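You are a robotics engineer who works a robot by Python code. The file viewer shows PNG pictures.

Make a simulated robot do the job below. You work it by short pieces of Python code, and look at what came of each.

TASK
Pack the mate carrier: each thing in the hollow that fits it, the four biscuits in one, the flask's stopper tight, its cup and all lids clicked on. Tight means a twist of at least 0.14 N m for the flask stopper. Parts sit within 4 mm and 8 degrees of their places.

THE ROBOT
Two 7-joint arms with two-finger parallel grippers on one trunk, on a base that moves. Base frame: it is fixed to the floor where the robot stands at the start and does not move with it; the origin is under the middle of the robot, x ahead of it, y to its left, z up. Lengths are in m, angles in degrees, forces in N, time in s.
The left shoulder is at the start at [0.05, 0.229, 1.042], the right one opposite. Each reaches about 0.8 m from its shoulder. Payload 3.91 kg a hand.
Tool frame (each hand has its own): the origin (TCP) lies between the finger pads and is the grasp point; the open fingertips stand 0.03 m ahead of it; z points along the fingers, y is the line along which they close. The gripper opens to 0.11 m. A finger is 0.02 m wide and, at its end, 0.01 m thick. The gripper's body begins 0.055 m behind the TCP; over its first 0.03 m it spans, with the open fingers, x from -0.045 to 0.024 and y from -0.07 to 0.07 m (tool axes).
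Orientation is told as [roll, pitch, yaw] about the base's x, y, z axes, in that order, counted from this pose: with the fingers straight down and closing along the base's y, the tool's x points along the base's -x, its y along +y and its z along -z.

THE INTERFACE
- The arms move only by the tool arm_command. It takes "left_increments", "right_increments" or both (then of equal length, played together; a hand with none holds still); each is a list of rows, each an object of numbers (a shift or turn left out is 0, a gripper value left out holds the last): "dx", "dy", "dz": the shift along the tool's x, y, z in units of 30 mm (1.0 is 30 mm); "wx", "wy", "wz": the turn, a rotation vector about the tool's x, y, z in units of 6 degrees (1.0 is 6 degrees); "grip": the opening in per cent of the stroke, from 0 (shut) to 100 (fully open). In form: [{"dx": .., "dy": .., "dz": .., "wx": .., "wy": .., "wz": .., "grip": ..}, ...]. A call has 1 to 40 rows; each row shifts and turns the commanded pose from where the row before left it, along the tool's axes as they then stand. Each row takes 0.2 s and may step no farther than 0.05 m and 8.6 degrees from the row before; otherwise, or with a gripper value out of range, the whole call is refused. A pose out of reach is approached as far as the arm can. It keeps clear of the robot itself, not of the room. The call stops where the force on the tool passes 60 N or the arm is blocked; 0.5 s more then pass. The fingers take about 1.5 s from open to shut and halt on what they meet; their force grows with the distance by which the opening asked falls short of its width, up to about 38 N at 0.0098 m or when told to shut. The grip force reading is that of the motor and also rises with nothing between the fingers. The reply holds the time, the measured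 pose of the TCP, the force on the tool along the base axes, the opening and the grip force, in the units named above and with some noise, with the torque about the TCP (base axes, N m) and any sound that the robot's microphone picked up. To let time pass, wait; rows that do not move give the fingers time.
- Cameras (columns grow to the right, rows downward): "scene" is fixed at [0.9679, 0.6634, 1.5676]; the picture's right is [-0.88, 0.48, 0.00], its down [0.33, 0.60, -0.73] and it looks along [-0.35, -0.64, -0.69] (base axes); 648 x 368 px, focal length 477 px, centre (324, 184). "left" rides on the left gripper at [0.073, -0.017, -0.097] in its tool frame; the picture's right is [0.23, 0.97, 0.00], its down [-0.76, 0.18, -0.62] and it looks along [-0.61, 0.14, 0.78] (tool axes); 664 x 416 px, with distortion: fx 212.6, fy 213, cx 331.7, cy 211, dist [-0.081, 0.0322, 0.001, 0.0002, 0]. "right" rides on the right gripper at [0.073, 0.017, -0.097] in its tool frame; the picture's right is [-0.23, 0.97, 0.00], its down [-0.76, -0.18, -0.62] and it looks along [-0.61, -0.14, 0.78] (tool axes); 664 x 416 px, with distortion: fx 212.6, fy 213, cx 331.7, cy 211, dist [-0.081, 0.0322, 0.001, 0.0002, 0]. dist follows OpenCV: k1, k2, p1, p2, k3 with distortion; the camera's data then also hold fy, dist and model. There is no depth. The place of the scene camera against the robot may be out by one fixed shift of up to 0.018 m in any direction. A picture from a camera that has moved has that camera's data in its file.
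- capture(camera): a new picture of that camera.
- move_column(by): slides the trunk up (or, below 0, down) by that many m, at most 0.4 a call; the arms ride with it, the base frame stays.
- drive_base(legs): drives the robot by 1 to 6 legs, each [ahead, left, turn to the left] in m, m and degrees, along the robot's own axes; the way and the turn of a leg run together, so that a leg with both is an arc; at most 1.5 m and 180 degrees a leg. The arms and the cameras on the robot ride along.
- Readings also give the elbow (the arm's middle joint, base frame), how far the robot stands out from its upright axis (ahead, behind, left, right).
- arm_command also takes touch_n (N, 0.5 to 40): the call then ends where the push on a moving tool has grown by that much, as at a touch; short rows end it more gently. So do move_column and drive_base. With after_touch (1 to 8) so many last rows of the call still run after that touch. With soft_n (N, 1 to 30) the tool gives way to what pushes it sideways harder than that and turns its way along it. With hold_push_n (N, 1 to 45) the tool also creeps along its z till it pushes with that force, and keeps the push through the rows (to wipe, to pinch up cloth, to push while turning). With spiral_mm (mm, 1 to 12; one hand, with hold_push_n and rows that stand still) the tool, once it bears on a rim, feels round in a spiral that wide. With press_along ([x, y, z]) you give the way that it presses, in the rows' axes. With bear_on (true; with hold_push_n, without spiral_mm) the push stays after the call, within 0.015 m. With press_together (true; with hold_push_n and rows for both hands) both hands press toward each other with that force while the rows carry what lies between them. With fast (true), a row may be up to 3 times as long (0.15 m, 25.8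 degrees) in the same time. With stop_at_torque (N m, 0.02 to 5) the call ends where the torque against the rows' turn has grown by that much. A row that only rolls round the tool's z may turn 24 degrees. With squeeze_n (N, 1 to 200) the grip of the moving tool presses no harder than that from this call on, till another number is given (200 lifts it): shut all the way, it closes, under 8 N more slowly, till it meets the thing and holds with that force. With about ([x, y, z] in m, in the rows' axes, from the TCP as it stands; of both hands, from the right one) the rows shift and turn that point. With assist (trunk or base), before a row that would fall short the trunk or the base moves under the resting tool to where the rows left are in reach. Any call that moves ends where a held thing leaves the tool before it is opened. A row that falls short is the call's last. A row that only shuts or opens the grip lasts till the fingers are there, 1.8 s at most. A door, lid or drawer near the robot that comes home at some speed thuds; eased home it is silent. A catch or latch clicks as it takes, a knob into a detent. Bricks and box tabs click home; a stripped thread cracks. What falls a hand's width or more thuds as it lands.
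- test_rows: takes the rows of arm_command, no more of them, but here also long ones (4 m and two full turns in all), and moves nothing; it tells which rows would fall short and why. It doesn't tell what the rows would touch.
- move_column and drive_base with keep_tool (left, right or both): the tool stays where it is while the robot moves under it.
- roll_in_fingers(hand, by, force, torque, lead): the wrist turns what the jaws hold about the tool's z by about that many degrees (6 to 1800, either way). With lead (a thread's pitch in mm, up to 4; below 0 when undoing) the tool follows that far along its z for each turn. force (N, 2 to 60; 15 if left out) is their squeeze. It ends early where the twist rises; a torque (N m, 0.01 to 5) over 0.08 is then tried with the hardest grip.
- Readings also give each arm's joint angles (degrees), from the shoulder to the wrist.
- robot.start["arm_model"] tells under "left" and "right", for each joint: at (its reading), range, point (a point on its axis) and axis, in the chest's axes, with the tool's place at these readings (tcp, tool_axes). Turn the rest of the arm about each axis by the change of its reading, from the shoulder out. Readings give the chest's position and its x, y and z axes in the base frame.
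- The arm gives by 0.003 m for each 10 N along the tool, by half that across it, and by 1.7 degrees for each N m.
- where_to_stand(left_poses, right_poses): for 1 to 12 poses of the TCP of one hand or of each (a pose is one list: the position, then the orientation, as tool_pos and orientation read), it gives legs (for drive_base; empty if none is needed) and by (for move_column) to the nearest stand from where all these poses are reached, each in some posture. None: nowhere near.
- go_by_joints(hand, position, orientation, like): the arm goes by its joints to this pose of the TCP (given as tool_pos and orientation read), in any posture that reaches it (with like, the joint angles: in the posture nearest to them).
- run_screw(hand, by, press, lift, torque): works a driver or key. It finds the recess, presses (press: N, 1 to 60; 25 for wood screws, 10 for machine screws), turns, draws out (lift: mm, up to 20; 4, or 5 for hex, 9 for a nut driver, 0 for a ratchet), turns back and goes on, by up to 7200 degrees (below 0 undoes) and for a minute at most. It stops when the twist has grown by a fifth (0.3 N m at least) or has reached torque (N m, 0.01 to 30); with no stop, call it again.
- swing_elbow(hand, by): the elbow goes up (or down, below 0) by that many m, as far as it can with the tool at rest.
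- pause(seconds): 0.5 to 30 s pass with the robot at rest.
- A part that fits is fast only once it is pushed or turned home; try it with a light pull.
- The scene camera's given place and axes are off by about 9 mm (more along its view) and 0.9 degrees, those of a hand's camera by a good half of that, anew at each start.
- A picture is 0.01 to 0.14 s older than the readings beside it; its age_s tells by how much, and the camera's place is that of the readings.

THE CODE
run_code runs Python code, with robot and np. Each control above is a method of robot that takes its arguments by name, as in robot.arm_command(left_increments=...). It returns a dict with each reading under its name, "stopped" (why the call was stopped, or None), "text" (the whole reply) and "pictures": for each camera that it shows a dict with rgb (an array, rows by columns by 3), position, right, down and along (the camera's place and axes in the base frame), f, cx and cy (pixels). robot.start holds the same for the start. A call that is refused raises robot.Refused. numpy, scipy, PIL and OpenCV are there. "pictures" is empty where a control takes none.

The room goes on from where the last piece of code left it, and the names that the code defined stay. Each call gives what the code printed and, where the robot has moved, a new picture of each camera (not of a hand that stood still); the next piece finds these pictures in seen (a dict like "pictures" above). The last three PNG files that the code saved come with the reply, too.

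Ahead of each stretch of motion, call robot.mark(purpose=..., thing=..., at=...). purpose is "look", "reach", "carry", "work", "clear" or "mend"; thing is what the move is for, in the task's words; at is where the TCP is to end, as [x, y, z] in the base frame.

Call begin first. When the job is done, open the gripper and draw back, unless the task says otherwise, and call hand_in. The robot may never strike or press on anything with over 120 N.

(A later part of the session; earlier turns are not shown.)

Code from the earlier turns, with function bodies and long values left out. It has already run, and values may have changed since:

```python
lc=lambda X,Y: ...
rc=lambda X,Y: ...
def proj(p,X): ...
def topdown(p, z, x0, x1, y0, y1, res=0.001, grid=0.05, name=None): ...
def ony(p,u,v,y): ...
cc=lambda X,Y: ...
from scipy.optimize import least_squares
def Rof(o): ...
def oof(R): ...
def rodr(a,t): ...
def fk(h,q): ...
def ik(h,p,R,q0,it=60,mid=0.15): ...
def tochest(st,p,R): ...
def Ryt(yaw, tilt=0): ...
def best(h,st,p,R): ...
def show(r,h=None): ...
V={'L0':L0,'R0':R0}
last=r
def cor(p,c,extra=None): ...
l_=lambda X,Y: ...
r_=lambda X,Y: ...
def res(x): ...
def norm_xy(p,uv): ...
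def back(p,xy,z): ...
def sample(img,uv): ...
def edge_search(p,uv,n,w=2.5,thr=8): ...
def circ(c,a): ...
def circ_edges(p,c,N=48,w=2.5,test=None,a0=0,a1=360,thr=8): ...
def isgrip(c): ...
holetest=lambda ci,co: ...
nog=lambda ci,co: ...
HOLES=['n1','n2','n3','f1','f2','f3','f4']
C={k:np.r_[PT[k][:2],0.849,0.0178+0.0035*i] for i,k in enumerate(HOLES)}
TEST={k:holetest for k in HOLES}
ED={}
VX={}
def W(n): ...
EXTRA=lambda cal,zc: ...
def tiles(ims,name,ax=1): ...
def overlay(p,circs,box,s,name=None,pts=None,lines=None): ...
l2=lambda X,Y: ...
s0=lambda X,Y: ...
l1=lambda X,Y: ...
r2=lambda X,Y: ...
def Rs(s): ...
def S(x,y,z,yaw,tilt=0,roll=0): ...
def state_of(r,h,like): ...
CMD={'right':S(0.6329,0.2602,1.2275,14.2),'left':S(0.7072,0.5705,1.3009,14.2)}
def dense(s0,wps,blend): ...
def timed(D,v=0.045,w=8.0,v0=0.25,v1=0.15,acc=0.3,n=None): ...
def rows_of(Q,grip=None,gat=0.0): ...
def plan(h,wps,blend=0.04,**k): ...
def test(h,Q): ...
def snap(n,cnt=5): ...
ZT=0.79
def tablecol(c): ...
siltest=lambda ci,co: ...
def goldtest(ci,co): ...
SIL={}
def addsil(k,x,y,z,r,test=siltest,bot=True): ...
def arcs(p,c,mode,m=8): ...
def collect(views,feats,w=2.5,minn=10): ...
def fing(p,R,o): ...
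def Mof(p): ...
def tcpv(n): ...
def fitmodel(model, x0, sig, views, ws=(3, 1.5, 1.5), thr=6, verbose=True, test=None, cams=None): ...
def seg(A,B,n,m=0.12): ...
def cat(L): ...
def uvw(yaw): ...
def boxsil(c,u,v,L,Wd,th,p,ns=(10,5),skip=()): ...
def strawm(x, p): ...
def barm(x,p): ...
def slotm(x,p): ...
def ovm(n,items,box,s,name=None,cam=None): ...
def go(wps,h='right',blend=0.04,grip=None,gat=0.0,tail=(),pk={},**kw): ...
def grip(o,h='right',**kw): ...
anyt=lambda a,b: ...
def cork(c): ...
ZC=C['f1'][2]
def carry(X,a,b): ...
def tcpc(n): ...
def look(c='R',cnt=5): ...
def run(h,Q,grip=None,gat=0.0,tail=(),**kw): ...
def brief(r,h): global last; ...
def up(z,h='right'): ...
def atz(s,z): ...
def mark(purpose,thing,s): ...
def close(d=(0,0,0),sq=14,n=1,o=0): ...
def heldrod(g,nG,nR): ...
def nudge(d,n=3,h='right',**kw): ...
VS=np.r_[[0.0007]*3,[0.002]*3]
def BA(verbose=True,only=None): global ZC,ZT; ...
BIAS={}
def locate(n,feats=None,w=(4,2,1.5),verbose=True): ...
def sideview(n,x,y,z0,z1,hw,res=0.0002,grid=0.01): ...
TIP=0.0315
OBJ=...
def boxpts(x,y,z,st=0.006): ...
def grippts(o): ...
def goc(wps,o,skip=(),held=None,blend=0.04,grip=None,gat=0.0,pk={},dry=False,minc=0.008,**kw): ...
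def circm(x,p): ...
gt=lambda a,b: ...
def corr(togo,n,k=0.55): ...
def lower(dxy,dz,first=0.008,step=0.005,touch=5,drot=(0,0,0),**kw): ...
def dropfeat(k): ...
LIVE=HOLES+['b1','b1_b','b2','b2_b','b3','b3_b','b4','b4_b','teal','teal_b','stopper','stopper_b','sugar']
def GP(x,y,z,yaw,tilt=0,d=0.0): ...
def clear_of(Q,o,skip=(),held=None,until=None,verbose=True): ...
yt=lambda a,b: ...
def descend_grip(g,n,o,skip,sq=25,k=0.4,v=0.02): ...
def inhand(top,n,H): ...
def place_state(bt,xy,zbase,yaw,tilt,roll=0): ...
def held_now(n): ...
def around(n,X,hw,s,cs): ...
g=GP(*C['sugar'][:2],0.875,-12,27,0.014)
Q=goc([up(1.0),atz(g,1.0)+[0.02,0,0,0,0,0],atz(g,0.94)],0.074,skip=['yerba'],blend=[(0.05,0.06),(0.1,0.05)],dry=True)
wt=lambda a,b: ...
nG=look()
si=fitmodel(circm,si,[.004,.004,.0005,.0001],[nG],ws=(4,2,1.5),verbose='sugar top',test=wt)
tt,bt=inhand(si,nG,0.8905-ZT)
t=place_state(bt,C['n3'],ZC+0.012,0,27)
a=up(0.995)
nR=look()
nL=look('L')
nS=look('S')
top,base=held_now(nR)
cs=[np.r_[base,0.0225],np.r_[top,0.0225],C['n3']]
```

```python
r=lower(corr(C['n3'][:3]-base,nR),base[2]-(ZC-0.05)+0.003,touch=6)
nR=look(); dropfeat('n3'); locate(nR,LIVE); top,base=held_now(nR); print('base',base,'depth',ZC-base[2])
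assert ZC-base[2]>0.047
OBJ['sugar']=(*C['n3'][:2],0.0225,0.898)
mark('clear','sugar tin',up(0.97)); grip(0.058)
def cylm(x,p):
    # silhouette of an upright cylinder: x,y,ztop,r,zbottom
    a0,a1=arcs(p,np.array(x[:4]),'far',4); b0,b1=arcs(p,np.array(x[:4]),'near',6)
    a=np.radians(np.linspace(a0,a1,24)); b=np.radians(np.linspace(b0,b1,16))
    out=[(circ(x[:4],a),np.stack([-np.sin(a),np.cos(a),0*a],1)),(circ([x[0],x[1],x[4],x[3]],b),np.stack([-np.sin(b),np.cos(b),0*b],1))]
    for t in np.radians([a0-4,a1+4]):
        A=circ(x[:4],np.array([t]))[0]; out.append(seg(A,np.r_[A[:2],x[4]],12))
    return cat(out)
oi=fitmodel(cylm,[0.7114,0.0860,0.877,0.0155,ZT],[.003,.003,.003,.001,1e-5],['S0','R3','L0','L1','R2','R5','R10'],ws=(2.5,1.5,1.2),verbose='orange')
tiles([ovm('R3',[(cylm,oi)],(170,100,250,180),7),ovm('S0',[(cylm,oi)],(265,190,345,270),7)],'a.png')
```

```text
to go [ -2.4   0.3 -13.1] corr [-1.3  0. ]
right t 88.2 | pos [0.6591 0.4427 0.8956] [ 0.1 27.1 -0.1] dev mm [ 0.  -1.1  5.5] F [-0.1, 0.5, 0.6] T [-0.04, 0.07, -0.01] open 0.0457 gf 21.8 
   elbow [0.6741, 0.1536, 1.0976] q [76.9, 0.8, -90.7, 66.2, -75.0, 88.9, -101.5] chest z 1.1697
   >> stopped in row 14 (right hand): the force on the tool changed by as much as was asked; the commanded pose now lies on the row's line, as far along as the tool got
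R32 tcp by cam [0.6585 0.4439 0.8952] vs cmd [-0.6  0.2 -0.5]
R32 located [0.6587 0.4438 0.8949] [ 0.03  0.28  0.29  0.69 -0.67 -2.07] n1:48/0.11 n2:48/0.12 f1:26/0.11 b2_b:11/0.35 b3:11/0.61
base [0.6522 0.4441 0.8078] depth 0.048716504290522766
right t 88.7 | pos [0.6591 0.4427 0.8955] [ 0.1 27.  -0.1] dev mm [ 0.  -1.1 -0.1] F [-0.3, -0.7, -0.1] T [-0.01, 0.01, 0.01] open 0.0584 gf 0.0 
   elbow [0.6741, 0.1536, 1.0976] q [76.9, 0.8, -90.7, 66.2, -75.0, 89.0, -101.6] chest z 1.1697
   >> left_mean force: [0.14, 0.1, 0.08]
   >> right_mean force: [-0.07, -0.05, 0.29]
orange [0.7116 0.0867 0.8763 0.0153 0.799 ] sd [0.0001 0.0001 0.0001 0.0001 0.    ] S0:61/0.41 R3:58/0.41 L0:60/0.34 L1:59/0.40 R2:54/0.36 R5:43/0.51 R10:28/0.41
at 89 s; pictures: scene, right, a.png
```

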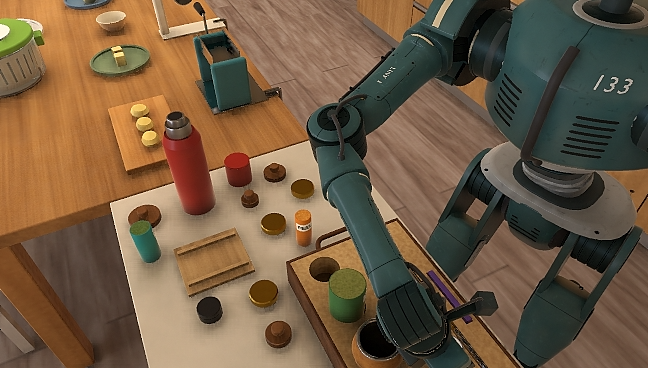

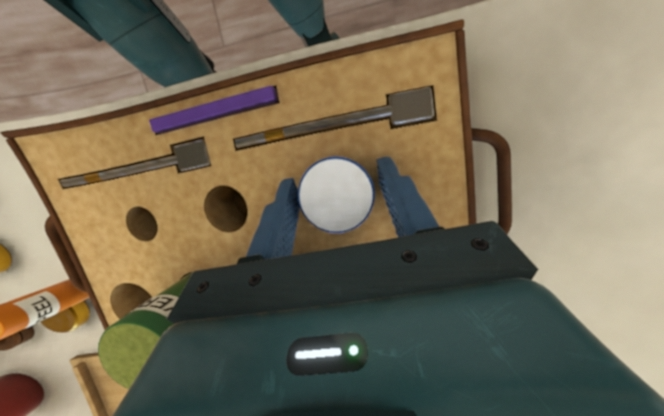

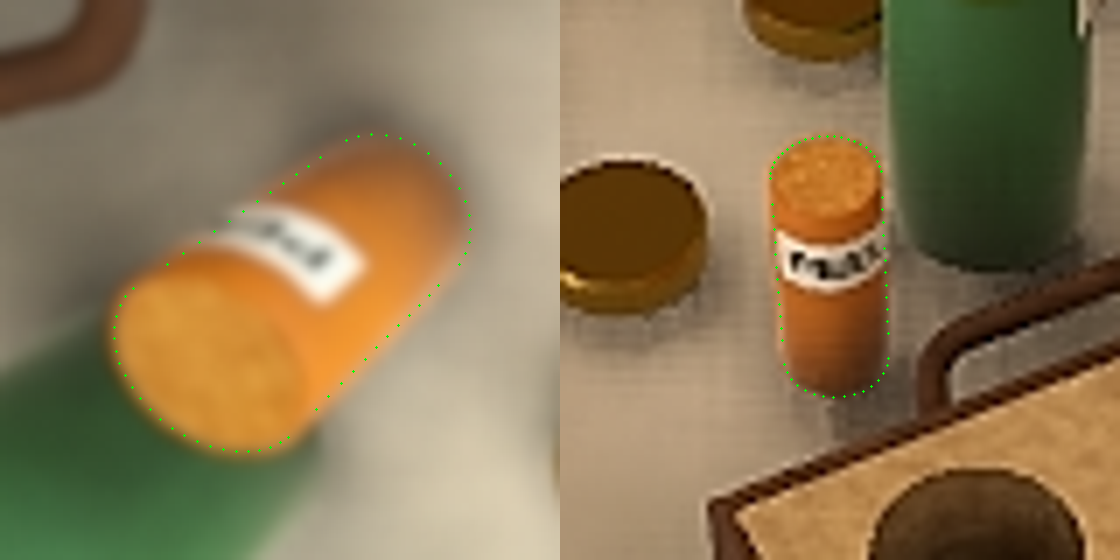

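```python
g=GP(oi[0],oi[1],0.885,-60)
mark('reach','peel tin',g)
goc([up(0.985),atz(g,0.985),atz(g,0.924)],0.058,skip=['sugar'],blend=[(0.05,0.05),(0.08,0.05)],grip=0.05,gat=0.4)
nR=look(); locate(nR,LIVE); nS=look('S')
o2=fitmodel(cylm,oi,[.004,.004,.0005,.0003,1e-5],[nR,nS],ws=(3,2,1.5),verbose='orange'); print('shift',o2-oi)
assert np.abs(o2-oi)[:2].max()<0.0015
descend_grip(g,nR,0.05,['orange'],sq=20)
nG=look(); locate(nG,LIVE)
o2=fitmodel(cylm,o2,[.003,.003,.0005,.0003,1e-5],[nG],ws=(4,2,1.5),verbose='orange held')
tt,bt=inhand(o2,nG,oi[2]-ZT)
ovm(nG,[(cylm,o2)],(260,100,420,250),6,'a.png');
```

```text
clearance: ['carrier 12mm@[0.66 0.44 0.9 ]', 'orange 20mm@[0.71 0.09 0.92]', 'gourd 22mm@[0.66 0.44 0.9 ]', 'yerba 30mm@[0.69 0.27 0.98]']
right t 91.7 | pos [0.7119 0.0835 0.921 ] [-59.9   0.2   0.2] dev mm [-0.3 -3.5 -3. ] F [-1.0, 0.3, 0.7] T [0.0, -0.01, 0.0] open 0.0499 gf 0.0 
   elbow [0.5783, -0.184, 1.1543] q [81.3, 69.9, -92.3, 121.7, -97.8, 82.6, -53.6] chest z 1.171
R33 tcp by cam [0.7116 0.0853 0.9204] vs cmd [-0.6 -1.7 -3.6]
R33 located [0.7114 0.0844 0.9206] [-0.38  0.66  0.31 -1.15 -1.01 -0.63] f1:17/0.10 b1:23/0.24 b1_b:20/0.23 b2:13/0.13 b2_b:10/0.09 b3:24/0.26 b4:24/0.44 stopper:23/0.52 stopper_b:20/0.29
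orange [0.7118 0.0866 0.8764 0.0154 0.799 ] sd [0.0001 0.0002 0.0003 0.0001 0.    ] R33:53/0.48 S15:55/0.53
shift [ 0.0002 -0.0001  0.0001  0.0001  0.    ]
clearance: ['carrier 8mm@[0.71 0.09 0.89]', 'b3 62mm@[0.71 0.09 0.89]', 'yerba 82mm@[0.71 0.09 0.89]', 'b4 95mm@[0.71 0.09 0.89]']
right t 94.1 | pos [0.7127 0.0876 0.8842] [-59.9   0.2   0.2] dev mm [ 0.4 -0.4 -1.4] F [0.2, 0.0, -0.2] T [0.01, -0.01, 0.04] open 0.0304 gf 18.1 
   elbow [0.5815, -0.1742, 1.1438] q [79.9, 67.8, -97.7, 119.6, -101.7, 77.1, -52.7] chest z 1.1705
   >> left_mean force: [0.04, -0.03, 0.1]
   >> right_mean force: [0.32, 0.02, 0.01]
R34 tcp by cam [0.7115 0.087  0.8833] vs cmd [-0.8 -0.9 -2.3]
R34 located [0.7119 0.088  0.8837] [ 0.54 -0.39 -0.82 -0.19  1.06  0.4 ] f1:17/0.10 b1:23/0.28 b1_b:20/0.29 b2:18/0.20 b2_b:16/0.22 b3:19/0.11 b4:24/0.28 stopper_b:20/0.22
orange held [0.7125 0.0871 0.876  0.0154 0.799 ] sd [0.0001 0.0003 0.0004 0.0001 0.    ] R34:39/0.53
in hand top [-1.1  0.1  7.7] base [-1.3  0.1 84.9]
at 94 s; pictures: scene, right, a.png
```

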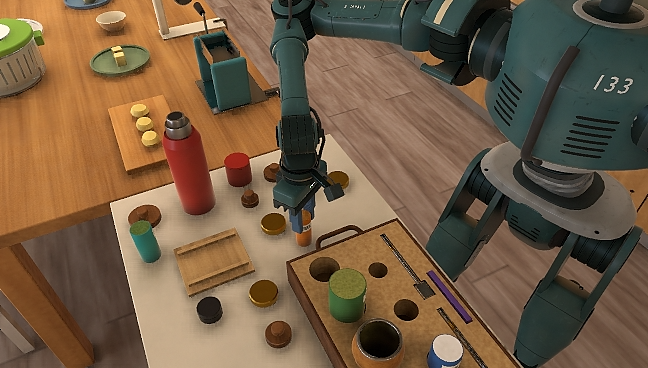

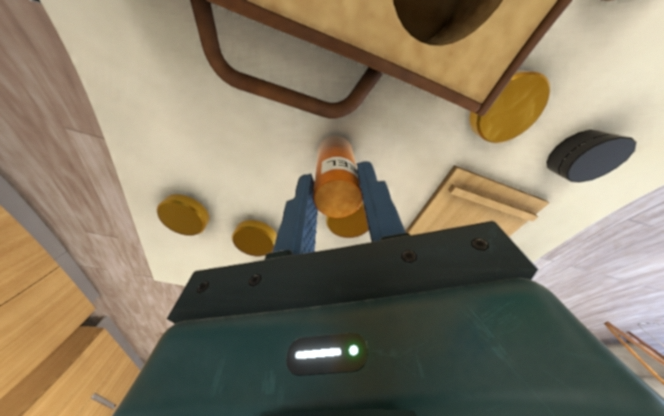

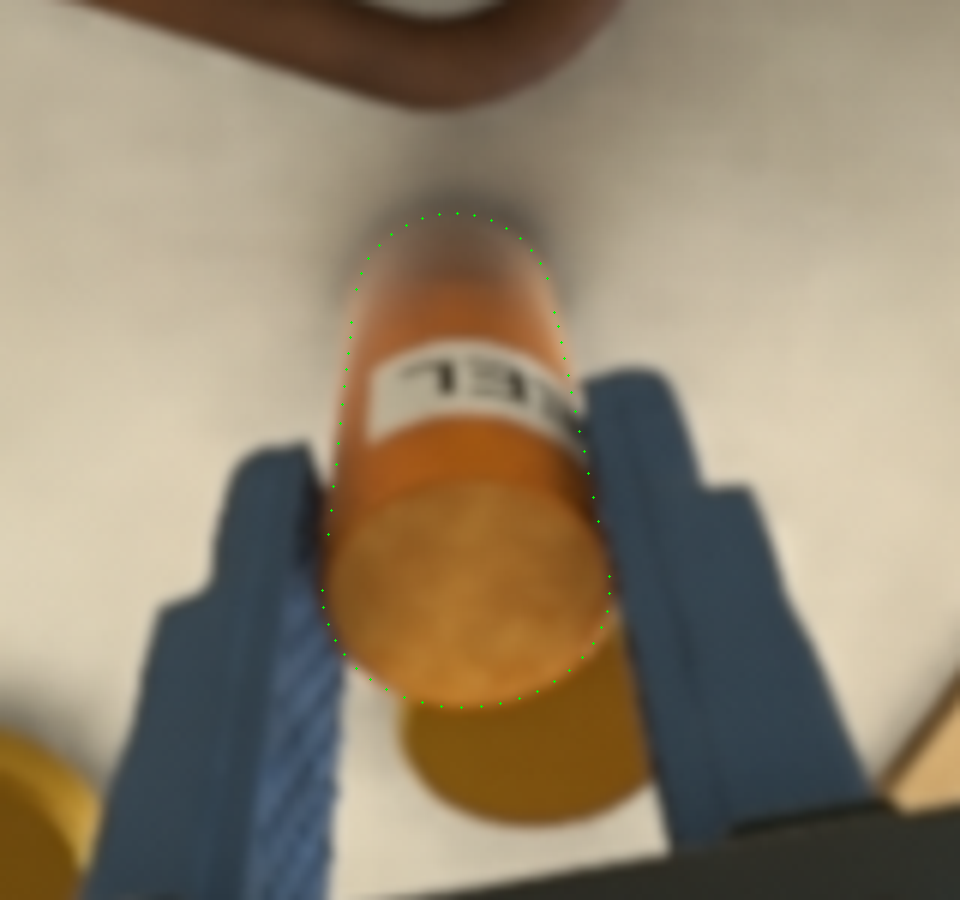

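```python
t=place_state(bt,C['n1'],ZC+0.012,-60,0)
clear_of(np.array([t,t-[0,0,0.062,0,0,0]]),0.044,['orange'])
mark('carry','peel tin',t-[0,0,0.062,0,0,0])
goc([up(0.985),atz(t,0.985),t],0.031,skip=['orange'],held=(0.016,bt),blend=[(0.03,0.04),(0.06,0.03)])
nR=look(); locate(nR,LIVE); nL=look('L'); VX[nL]=VX['L8']; nS=look('S')
top,base=held_now(nR); print('top',top,'base',base,'hole',C['n1'])
o3=fitmodel(cylm,np.r_[top,o2[3],base[2]],[.003,.003,.0005,.0001,5e-4],[nR,nL,nS],ws=(2,1.5),verbose='now')
cs=[np.r_[base,0.0153],np.r_[top,0.0153],C['n1']]
overlay(W(nR),cs,(260,100,420,250),6,'a.png')
tiles([around(nL,(top+base)/2,40,10,cs),around(nS,(top+base)/2,40,10,cs)],'b.png')
assert np.abs(o3[:2]-base[:2]).max()<0.0012
r=lower(corr(C['n1'][:3]-base,nR),base[2]-(ZC-0.05)+0.002,touch=5)
nR=look(); dropfeat('n1'); locate(nR,LIVE); top,base=held_now(nR); print('base',base,'depth',ZC-base[2])
assert ZC-base[2]>0.047
OBJ['orange']=(*C['n1'][:2],0.0155,0.885)
mark('clear','peel tin',up(0.97)); grip(0.044)
```

```text
clearance: ['carrier 4mm@[0.65 0.25 0.89]', 'yerba 24mm@[0.65 0.25 0.91]', 'gourd 62mm@[0.65 0.25 0.89]', 'sugar 95mm@[0.65 0.25 0.89]']
clearance: ['carrier 11mm@[0.71 0.09 0.89]', 'b3 35mm@[0.71 0.09 0.89]', 'yerba 37mm@[0.65 0.25 0.95]', 'gourd 94mm@[0.65 0.25 0.95]']
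right t 96.3 | pos [0.6477 0.2548 0.9502] [-59.9   0.2   0.2] dev mm [ 1.3  0.1 -3.8] F [1.1, 0.4, -0.8] T [0.0, 0.02, 0.01] open 0.0304 gf 17.4 
   elbow [0.6761, -0.0428, 1.1547] q [86.7, 38.2, -92.6, 123.1, -94.5, 87.3, -20.9] chest z 1.1707
R35 tcp by cam [0.6483 0.255  0.9516] vs cmd [ 1.8  0.3 -2.5]
R35 located [0.6475 0.2551 0.9513] [-0.79 -0.33  0.03  0.21  0.77 -2.35] n1:12/0.37 n2:44/0.10 f1:19/0.14 b1_b:14/0.10
top [0.6481 0.2541 0.9437] base [0.6478 0.254  0.8664] hole [0.6464 0.2536 0.8565 0.0172]
now [0.6477 0.2544 0.9442 0.0154 0.8665] sd [0.0001 0.0002 0.0002 0.0001 0.0003] R35:48/0.61 L11:55/0.44 S16:42/0.55
to go [-1.4 -0.5 -9.9] corr [-0.5 -0.2]
right t 99.2 | pos [0.6466 0.2534 0.8916] [-59.9   0.3   0.2] dev mm [ 0.7 -1.1 -0.5] F [0.0, 0.3, 3.3] T [-0.03, -0.01, 0.01] open 0.0304 gf 18.5 
   elbow [0.673, -0.0442, 1.1278] q [80.2, 37.9, -97.4, 121.0, -103.4, 82.4, -21.5] chest z 1.1707
R36 tcp by cam [0.6475 0.2532 0.8916] vs cmd [ 1.6 -1.4 -0.5]
R36 located [0.6468 0.2535 0.8919] [-0.51 -0.17 -0.6   0.62  0.08 -0.79] n2:33/0.09 f1:10/0.06
base [0.6472 0.2527 0.807 ] depth 0.04951412651827458
right t 99.8 | pos [0.6471 0.2541 0.8906] [-59.9   0.2   0.2] dev mm [ 1.2 -0.4 -1.5] F [0.3, -0.4, 1.0] T [0.0, 0.01, -0.01] open 0.0435 gf 0.0 
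   elbow [0.675, -0.0454, 1.1203] q [80.1, 37.9, -97.5, 121.0, -103.6, 82.3, -21.4] chest z 1.1706
   >> left_mean force: [0.17, -0.24, -0.1]
   >> right_mean force: [0.23, -0.43, 0.98]
at 100 s; pictures: scene, right, a.png, b.png
```

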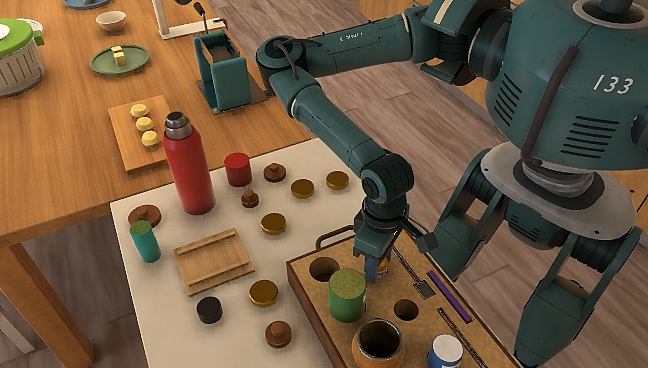

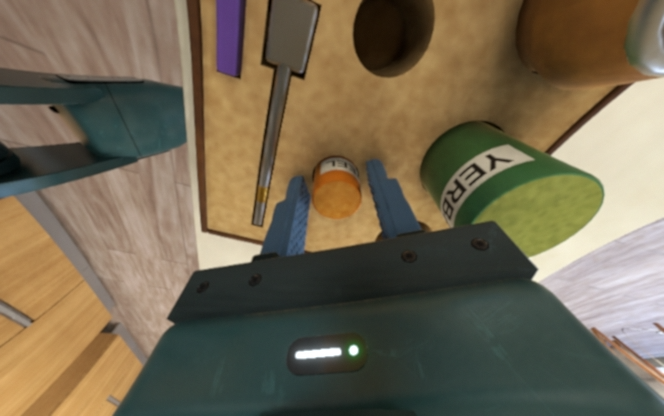

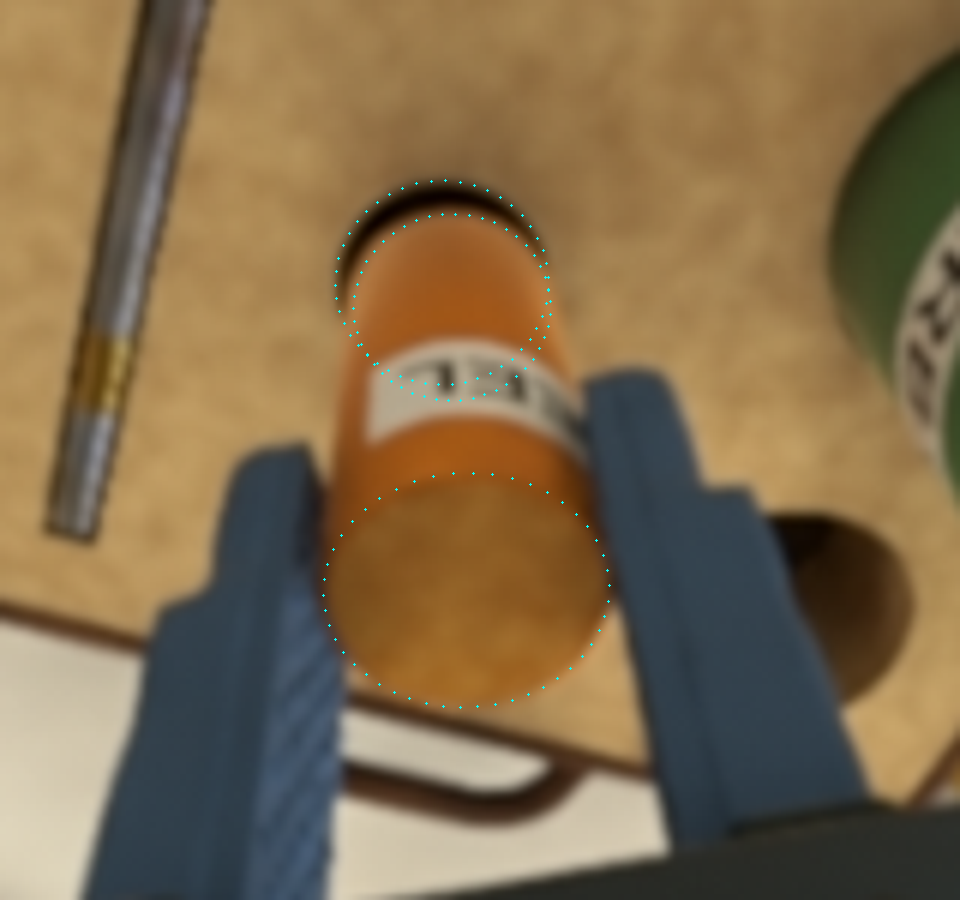

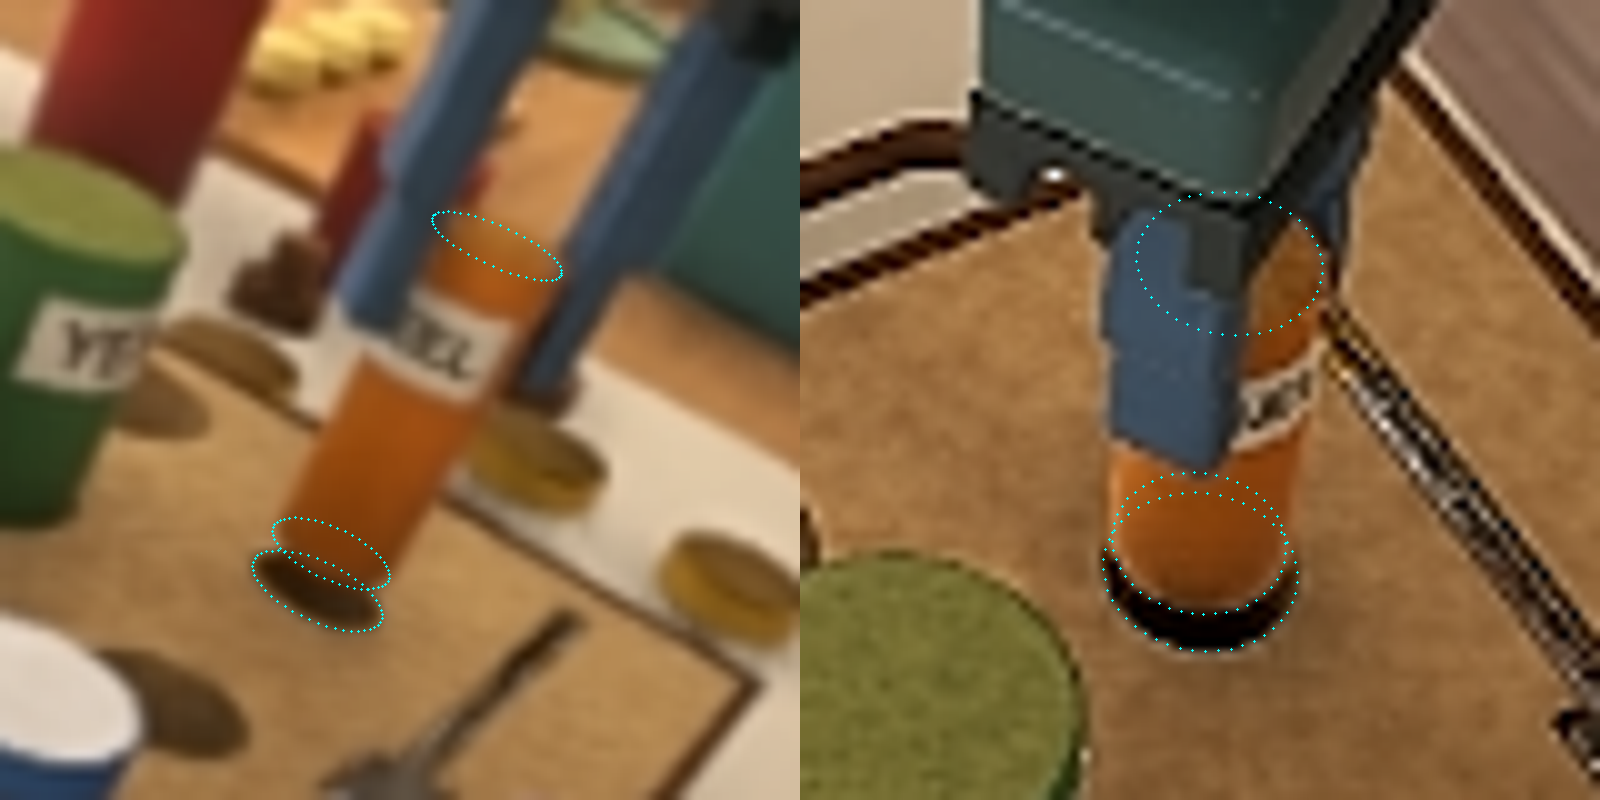

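```python
def rectm(x,p):
    u,v,w=uvw(x[3]); out=[]
    for d,h,e,l,n in [(u,x[4]/2,v,x[5]/2,30),(-u,x[4]/2,-v,x[5]/2,30),(v,x[5]/2,-u,x[4]/2,45),(-v,x[5]/2,u,x[4]/2,45)]:
        m=x[:3]+d*h; out.append(seg(m-e*l,m+e*l,n,0.02))
    return cat(out)
def leather(c): return (c[:,0]>c[:,1]*1.3)&(c[:,0]>c[:,2]*1.6)
ct=lambda a,b:(cork(a)&leather(b)&(b[:,0]<a[:,0]-35))|(cork(b)&leather(a)&(a[:,0]<b[:,0]-35))
RECT=fitmodel(rectm,[0.6725,0.3545,ZC,88,0.376,0.234],[.01,.01,0.001,1,.01,.01],['S0','L0','L2','R2','L3'],ws=(4,2,1.5),test=ct,verbose='cork')
RECT=fitmodel(rectm,RECT,[.01,.01,0.001,1,.01,.01],['R7','R12','R17','R23','R25','R27','R29','R31','R35','R3'],ws=(3,2,1.5),test=ct,verbose='cork')
def gripmask(n,e):
    if n[0]=='R': return e[:,1]<262-(e[:,0]-195)*0.148
    if n[0]=='L': return (e[:,1]<230+(e[:,0]-165)*0.13)|(e[:,0]<100)
    return np.ones(len(e),bool)
def locate(n,feats=None,w=(4,2,1.5),verbose=True):
    feats=feats or LIVE; X,T=rectm(RECT,None)
    for ww in w:
        collect([n],feats,ww); E={k:v for (m,k),v in ED.items() if m==n}
        p=W(n); uv=proj(p,X); t=proj(p,X+T*1e-4)-uv; nn=np.stack([t[:,1],-t[:,0]],1); nn/=np.linalg.norm(nn,axis=1)[:,None]+1e-15
        e,ok,ci,co=edge_search(p,np.clip(uv,-50,800),nn,min(ww,3)); ok&=ct(ci,co)&gripmask(n,e)&(((X-p['position'])@p['along'])>0.03)
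        def f(x,det=False):
            p=cor(V[n],n[0],x); o={'rect':((proj(p,X[ok])-e[ok])*nn[ok]).sum(1)}
            for k,(xy,s_,_) in E.items():
                c=C[k]; Y=back(p,xy,c[2]); o[k]=(np.hypot(Y[:,0]-c[0],Y[:,1]-c[1])-c[3])*s_-(BIAS[n[0]] if k in HOLES or k in SIL else 0)
            if det: return o
            rr=np.concatenate([v/(0.35 if k in HOLES else 0.5 if k=='rect' else 0.8) for k,v in o.items()])
            return np.r_[np.sign(rr)*np.sqrt(2*np.log1p(rr**2/2)),x/VS]
        VX[n]=least_squares(f,VX.get(n,np.zeros(6)),x_scale=0.001).x
    if verbose: print(n,'located',tcpc(n)[0],np.round(VX[n]*1e3,1),' '.join('%s:%d/%.2f'%(k,len(v),np.sqrt(np.mean(v**2))) for k,v in f(VX[n],True).items() if len(v)))
locate('R35'); locate('R33')
def sil(a,b): return goldtest(a,b)|goldtest(b,a)
def reach_biscuit(k,yaw,tilt=0,zt=0.965,o0=0.07,skip=(),via=None,gat=0.3):
    g=GP(C[k][0],C[k][1],ZT+0.0055,yaw,tilt,TIP); mark('reach','biscuit',g)
    goc([up(zt),atz(g,zt) if via is None else via,atz(g,g[2]+0.022)],o0,skip=list(skip),blend=[(0.04,0.05),(0.08,0.08)],grip=0.068,gat=gat,minc=0.004)
    n=look(); locate(n)
    b=fitmodel(cylm,np.r_[C[k],ZT],[.004,.004,.0003,.0003,1e-5],[n],ws=(3,2,1.5),verbose=k,test=sil); print('shift',b[:4]-C[k])
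    assert np.abs(b[:2]-C[k][:2]).max()<0.0015 and (n,k) in ED or (n,k+'_b') in ED
    g[2]-=0.6*(tcpc(n)[0][2]-CMD['right'][2])
    descend_grip(g,n,0.068,[k],sq=9); dropfeat(k); OBJ.pop(k)
    n=look(); locate(n)
    b=fitmodel(cylm,b,[.004,.004,.0003,.0001,1e-5],[n],ws=(4,2,1.5),verbose='held',test=sil)
    ovm(n,[(cylm,b)],(260,100,420,250),6,'a.png')
    return inhand(b,n,b[2]-ZT)
tt,bt=reach_biscuit('b3',-60,o0=0.05,skip=['orange'])
```

```text
cork [ 0.6703  0.3527  0.8564 87.9719  0.3706  0.2276] sd [0.0001 0.0001 0.0001 0.0317 0.0002 0.0001] S0:96/0.17 L0:86/0.10 L2:79/0.11 R2:66/0.12 L3:105/0.13
cork [ 0.6705  0.3531  0.8565 87.9389  0.371   0.2275] sd [0.     0.0001 0.0001 0.0143 0.0001 0.0001] R7:42/0.13 R12:55/0.16 R17:20/0.16 R23:47/0.28 R25:40/0.15 R27:60/0.14 R29:31/0.14 R31:88/0.12 R35:47/0.13 R3:34/0.22
R35 located [0.6475 0.2551 0.9513] [-0.8 -0.3  0.1  0.3  0.8 -2.1] rect:47/0.11 n1:12/0.37 n2:44/0.10 f1:19/0.14 b1_b:14/0.11
R33 located [0.7114 0.0845 0.9206] [-0.3  0.6  0.3 -1.3 -1.2 -0.5] rect:23/0.10 f1:17/0.15 b1:23/0.24 b1_b:20/0.22 b2:13/0.13 b2_b:10/0.06 b3:24/0.26 b4:24/0.42 stopper:23/0.52 stopper_b:20/0.29
clearance: ['carrier 10mm@[0.65 0.25 0.9 ]', 'b3 15mm@[0.75 0.02 0.86]', 'yerba 22mm@[0.65 0.25 0.9 ]', 'lidO 56mm@[0.75 0.02 0.86]']
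right t 102.4 | pos [0.7515 0.0193 0.8555] [-59.9   0.3   0.1] dev mm [ 1.1 -0.8 -3.1] F [-0.1, 0.3, 1.3] T [0.02, -0.01, 0.0] open 0.0679 gf 0.0 
   elbow [0.558, -0.1924, 1.1444] q [76.4, 72.7, -97.8, 108.1, -100.5, 71.5, -68.6] chest z 1.1705
R37 tcp by cam [0.7524 0.0197 0.8543] vs cmd [ 2.1 -0.3 -4.3]
R37 located [0.7527 0.0194 0.8545] [ 0.2  0.4  0.1 -0.4 -0.   2.1] b1:23/0.41 b2:24/0.22 b2_b:15/0.35 b3:24/0.26 b3_b:11/0.30
b3 [0.7497 0.0199 0.8119 0.0257 0.799 ] sd [0.0001 0.0001 0.0003 0.0001 0.    ] R37:42/0.31
shift [-0.      0.0001 -0.0001 -0.0002]
clearance: ['b2 49mm@[0.75 0.02 0.84]', 'lidO 56mm@[0.75 0.02 0.86]', 'carrier 56mm@[0.75 0.02 0.84]', 'lidS 88mm@[0.75 0.02 0.84]']
right t 104.6 | pos [0.749  0.0204 0.8342] [-59.9   0.2   0.1] dev mm [-0.2  0.1 -4.9] F [0.3, 0.1, -0.1] T [0.0, 0.01, -0.02] open 0.052 gf 8.9 
   elbow [0.563, -0.1863, 1.1337] q [74.2, 71.6, -98.7, 106.9, -102.1, 68.9, -68.1] chest z 1.1705
   >> left_mean force: [0.1, 0.12, 0.04]
   >> right_mean force: [-0.08, 0.07, -0.11]
R38 tcp by cam [0.7505 0.0206 0.8335] vs cmd [ 1.2  0.3 -5.7]
R38 located [0.7503 0.0205 0.8343] [-0.1  0.5 -0.7 -0.5 -0.5 -0.2] b1:23/0.56 b2:24/0.28 b2_b:10/0.36
held [0.7505 0.0205 0.8119 0.0258 0.799 ] sd [0.0002 0.0002 0.0003 0.0001 0.    ] R38:16/0.18
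in hand top [-0.2  0.2 22.4] base [-0.2  0.2 35.3]
at 105 s; pictures: scene, right, a.png
```

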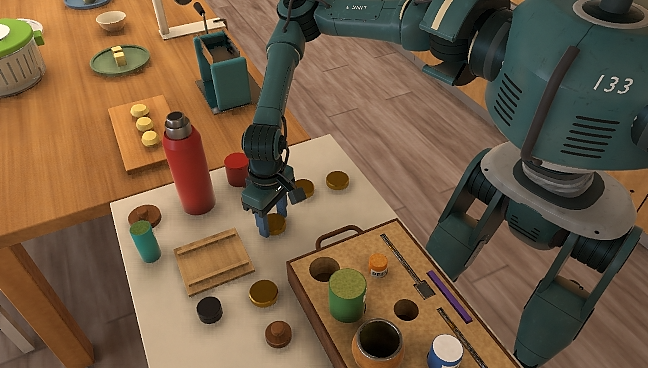

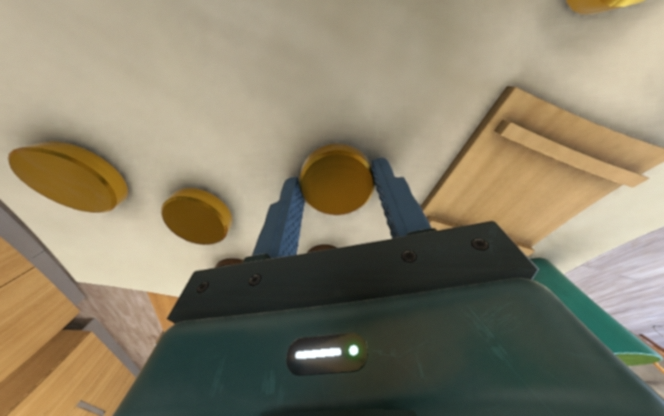

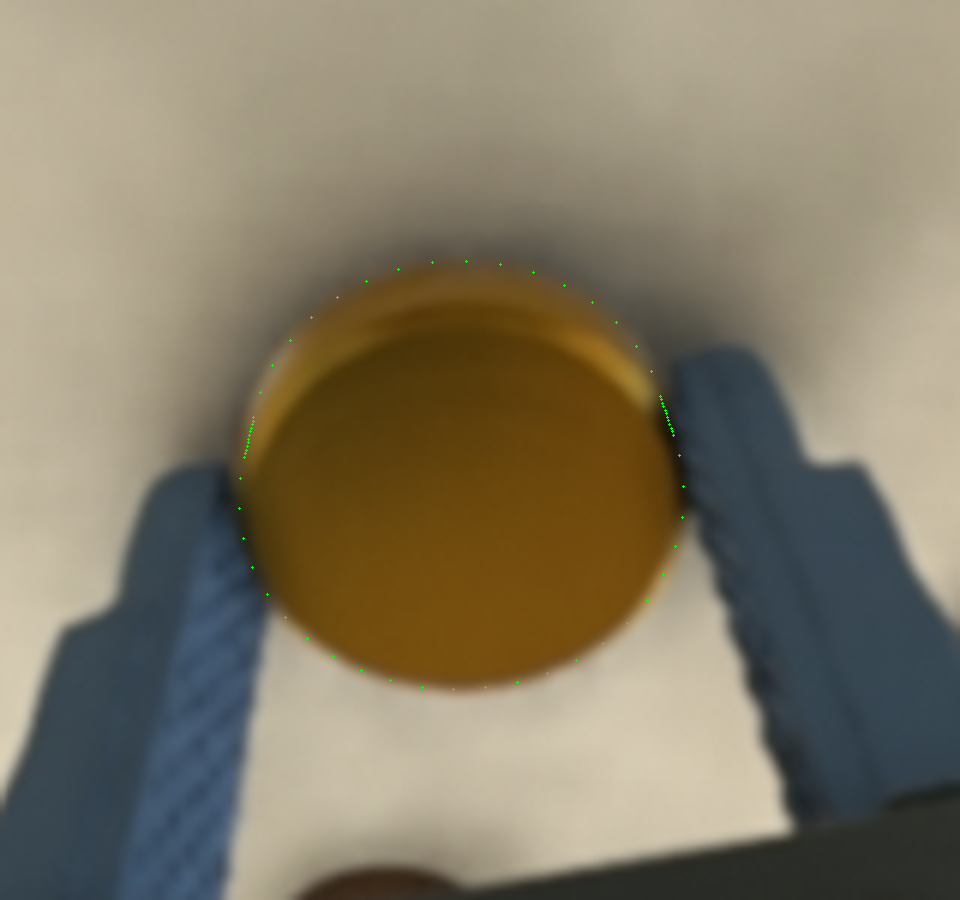

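```python
CMD['right'][2]-=0.003
def carry_biscuit(yaw=-60,tilt=0,lift=None,zt=0.925):
    t=place_state(bt,C['f1'],ZC+0.006,yaw,tilt); mark('carry','biscuit',t-[0,0,0.009,0,0,0])
    goc([up(zt) if lift is None else lift,atz(t,zt),t],0.053,held=(0.026,bt),blend=[(0.04,0.04),(0.05,0.025)])
    n=look(); locate(n); top,base=held_now(n); print('top',top,'base',base,'hole',C['f1'])
    return n,top,base
def pics(n,cs,hw=40):
    nS=look('S'); tiles([overlay(W(n),cs,(270,110,400,235),6.4),around(nS,cs[0][:3],hw,400/hw,cs)],'a.png'); return nS
nR,top,base=carry_biscuit()
pics(nR,[np.r_[base,0.026],np.r_[top,0.026],C['f1']]);
```

```text
clearance: ['carrier 7mm@[0.73 0.21 0.9 ]', 'yerba 30mm@[0.73 0.21 0.9 ]', 'lidO 46mm@[0.75 0.02 0.84]', 'orange 55mm@[0.73 0.21 0.9 ]']
right t 106.9 | pos [0.7291 0.2045 0.8993] [-59.9   0.2   0.1] dev mm [-0.2 -1.3  0.9] F [0.4, -0.3, -0.2] T [-0.01, 0.02, -0.02] open 0.052 gf 8.2 
   elbow [0.6584, -0.0835, 1.1383] q [81.6, 46.2, -94.9, 110.7, -99.2, 81.8, -40.5] chest z 1.1711
R39 tcp by cam [0.728  0.2049 0.901 ] vs cmd [-1.3 -1.   2.7]
R39 located [0.7288 0.2049 0.9005] [ 0.6 -0.2  0.5  0.3  1.8 -0.3] rect:37/0.08 b1:16/0.19 b1_b:19/0.30 stopper_b:19/0.16
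top [0.729  0.2049 0.8781] base [0.729  0.2049 0.8652] hole [0.7289 0.2055 0.8565 0.0278]
at 107 s; pictures: scene, right, a.png
```

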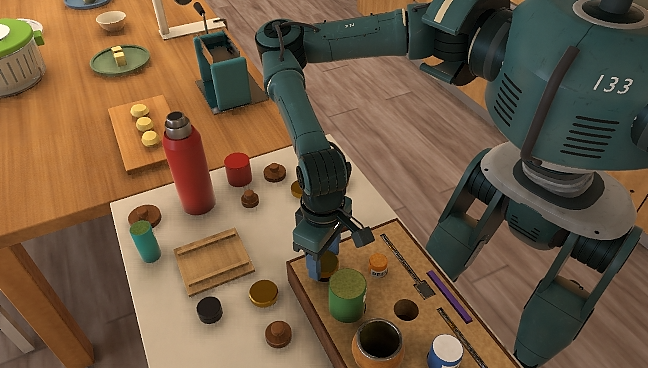

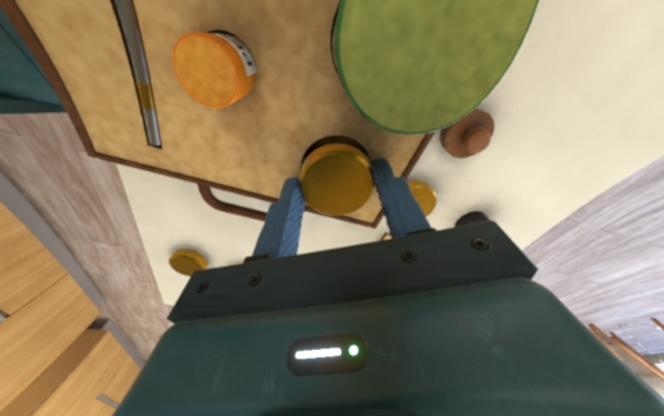

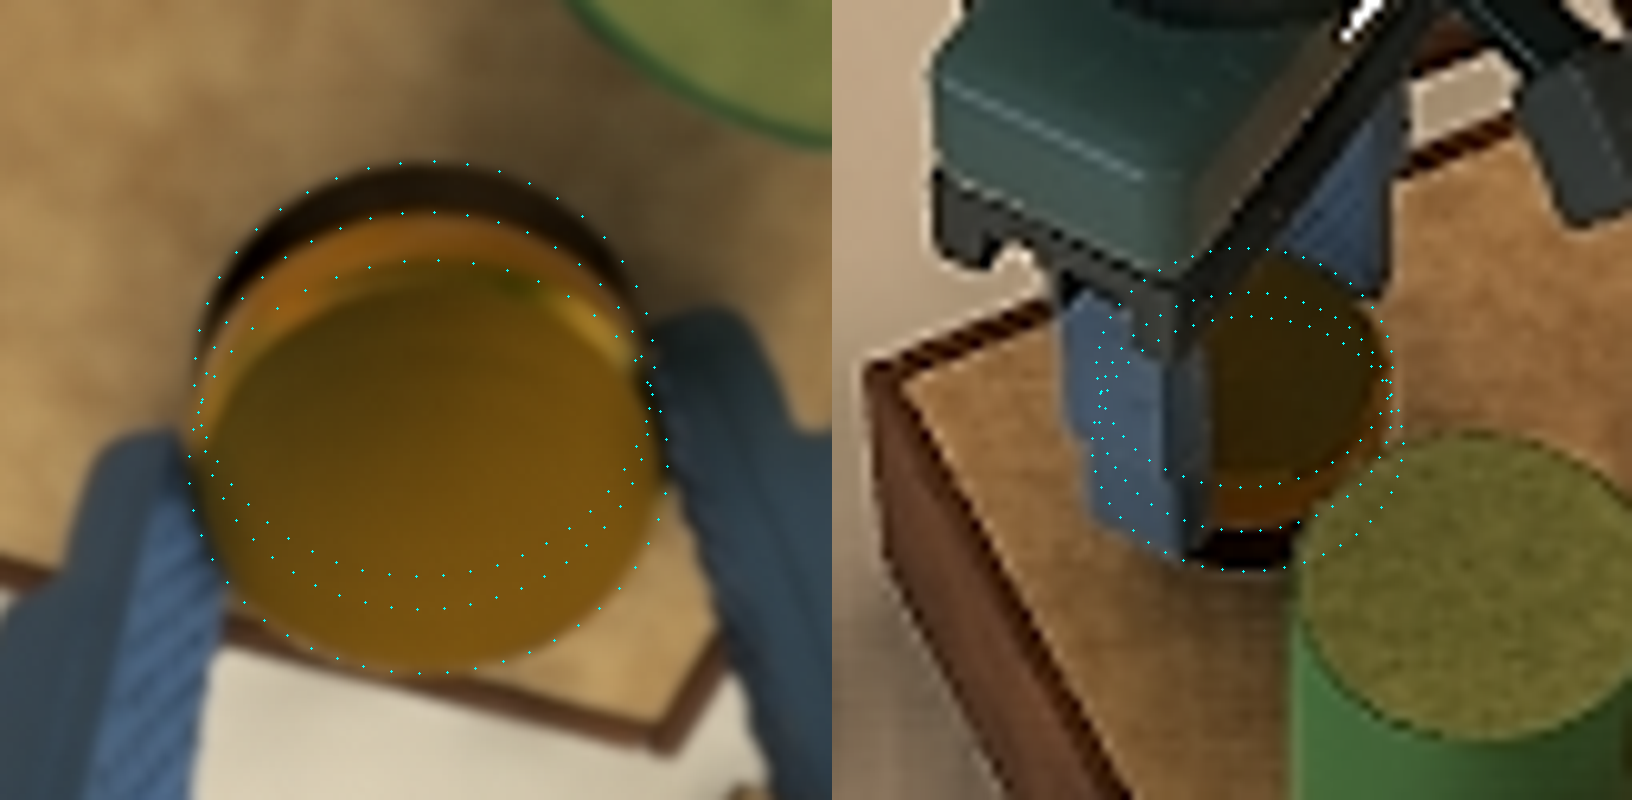

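```python
TEST['f1']=lambda ci,co:(co[:,0]>55)&(co[:,0]>co[:,2]*1.5)&(co[:,1]>co[:,0]*0.66)&(co[:,2]>co[:,0]*0.3)&(ci[:,0]<co[:,0]*0.7)&(ci[:,0]>ci[:,2]*1.3)
def drop_biscuit(n,base):
    lower(corr(C['f1'][:3]-base,n),tcpc(n)[0][2]-TIP-ZC-0.0003,first=0.005,step=0.003,touch=3)
    n=look(); locate(n); top,base=held_now(n); print('base-hole',np.round((base-C['f1'][:3])*1e3,1))
    assert np.linalg.norm(base[:2]-C['f1'][:2])<0.0017 and base[2]<ZC-0.001
    mark('clear','biscuit',up(0.93)); grip(0.068)
    n=look(); locate(n); return n
nR=drop_biscuit(nR,base)
pics(nR,[C['f1'],np.r_[C['f1'][:2],ZC-0.0495+0.0135,0.026]]);
```

```text
to go [-0.1  0.6 -8.7] corr [-0.1  0.3]
right t 108.2 | pos [0.7301 0.2054 0.8889] [-59.9   0.3   0.1] dev mm [ 0.9 -0.7  2.7] F [-1.2, 1.6, 1.0] T [0.01, 0.0, 0.03] open 0.052 gf 8.2 
   elbow [0.6589, -0.0806, 1.1296] q [80.3, 45.7, -95.4, 109.8, -100.5, 80.6, -40.7] chest z 1.1711
R40 tcp by cam [0.7299 0.2059 0.8877] vs cmd [ 0.7 -0.2  1.6]
R40 located [0.7296 0.2059 0.889 ] [-0.2  0.8 -1.1  0.4  0.   0.1] rect:39/0.14 f1:13/0.21 b1:16/0.21 b1_b:15/0.42 stopper_b:15/0.37
base-hole [ 0.9  0.4 -2.7]
right t 109.0 | pos [0.7312 0.2051 0.8888] [-59.9   0.2   0.1] dev mm [ 2.  -1.   2.6] F [-0.3, 0.2, 2.9] T [-0.04, 0.01, 0.01] open 0.0678 gf 0.5 
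   elbow [0.6589, -0.0806, 1.1296] q [80.3, 45.6, -95.4, 109.6, -100.5, 80.6, -40.7] chest z 1.1711
   >> left_mean force: [-0.05, 0.41, -0.36]
   >> right_mean force: [-0.66, 0.19, 2.08]
R41 tcp by cam [0.7303 0.2047 0.8877] vs cmd [ 1.1 -1.4  1.6]
R41 located [0.7302 0.2061 0.8882] [ 0.4 -0.8 -1.2  0.  -0.6 -0.7] rect:40/0.12 f1:43/0.11 b1:16/0.20 b1_b:14/0.49 stopper_b:15/0.43
at 109 s; pictures: scene, right, a.png
```

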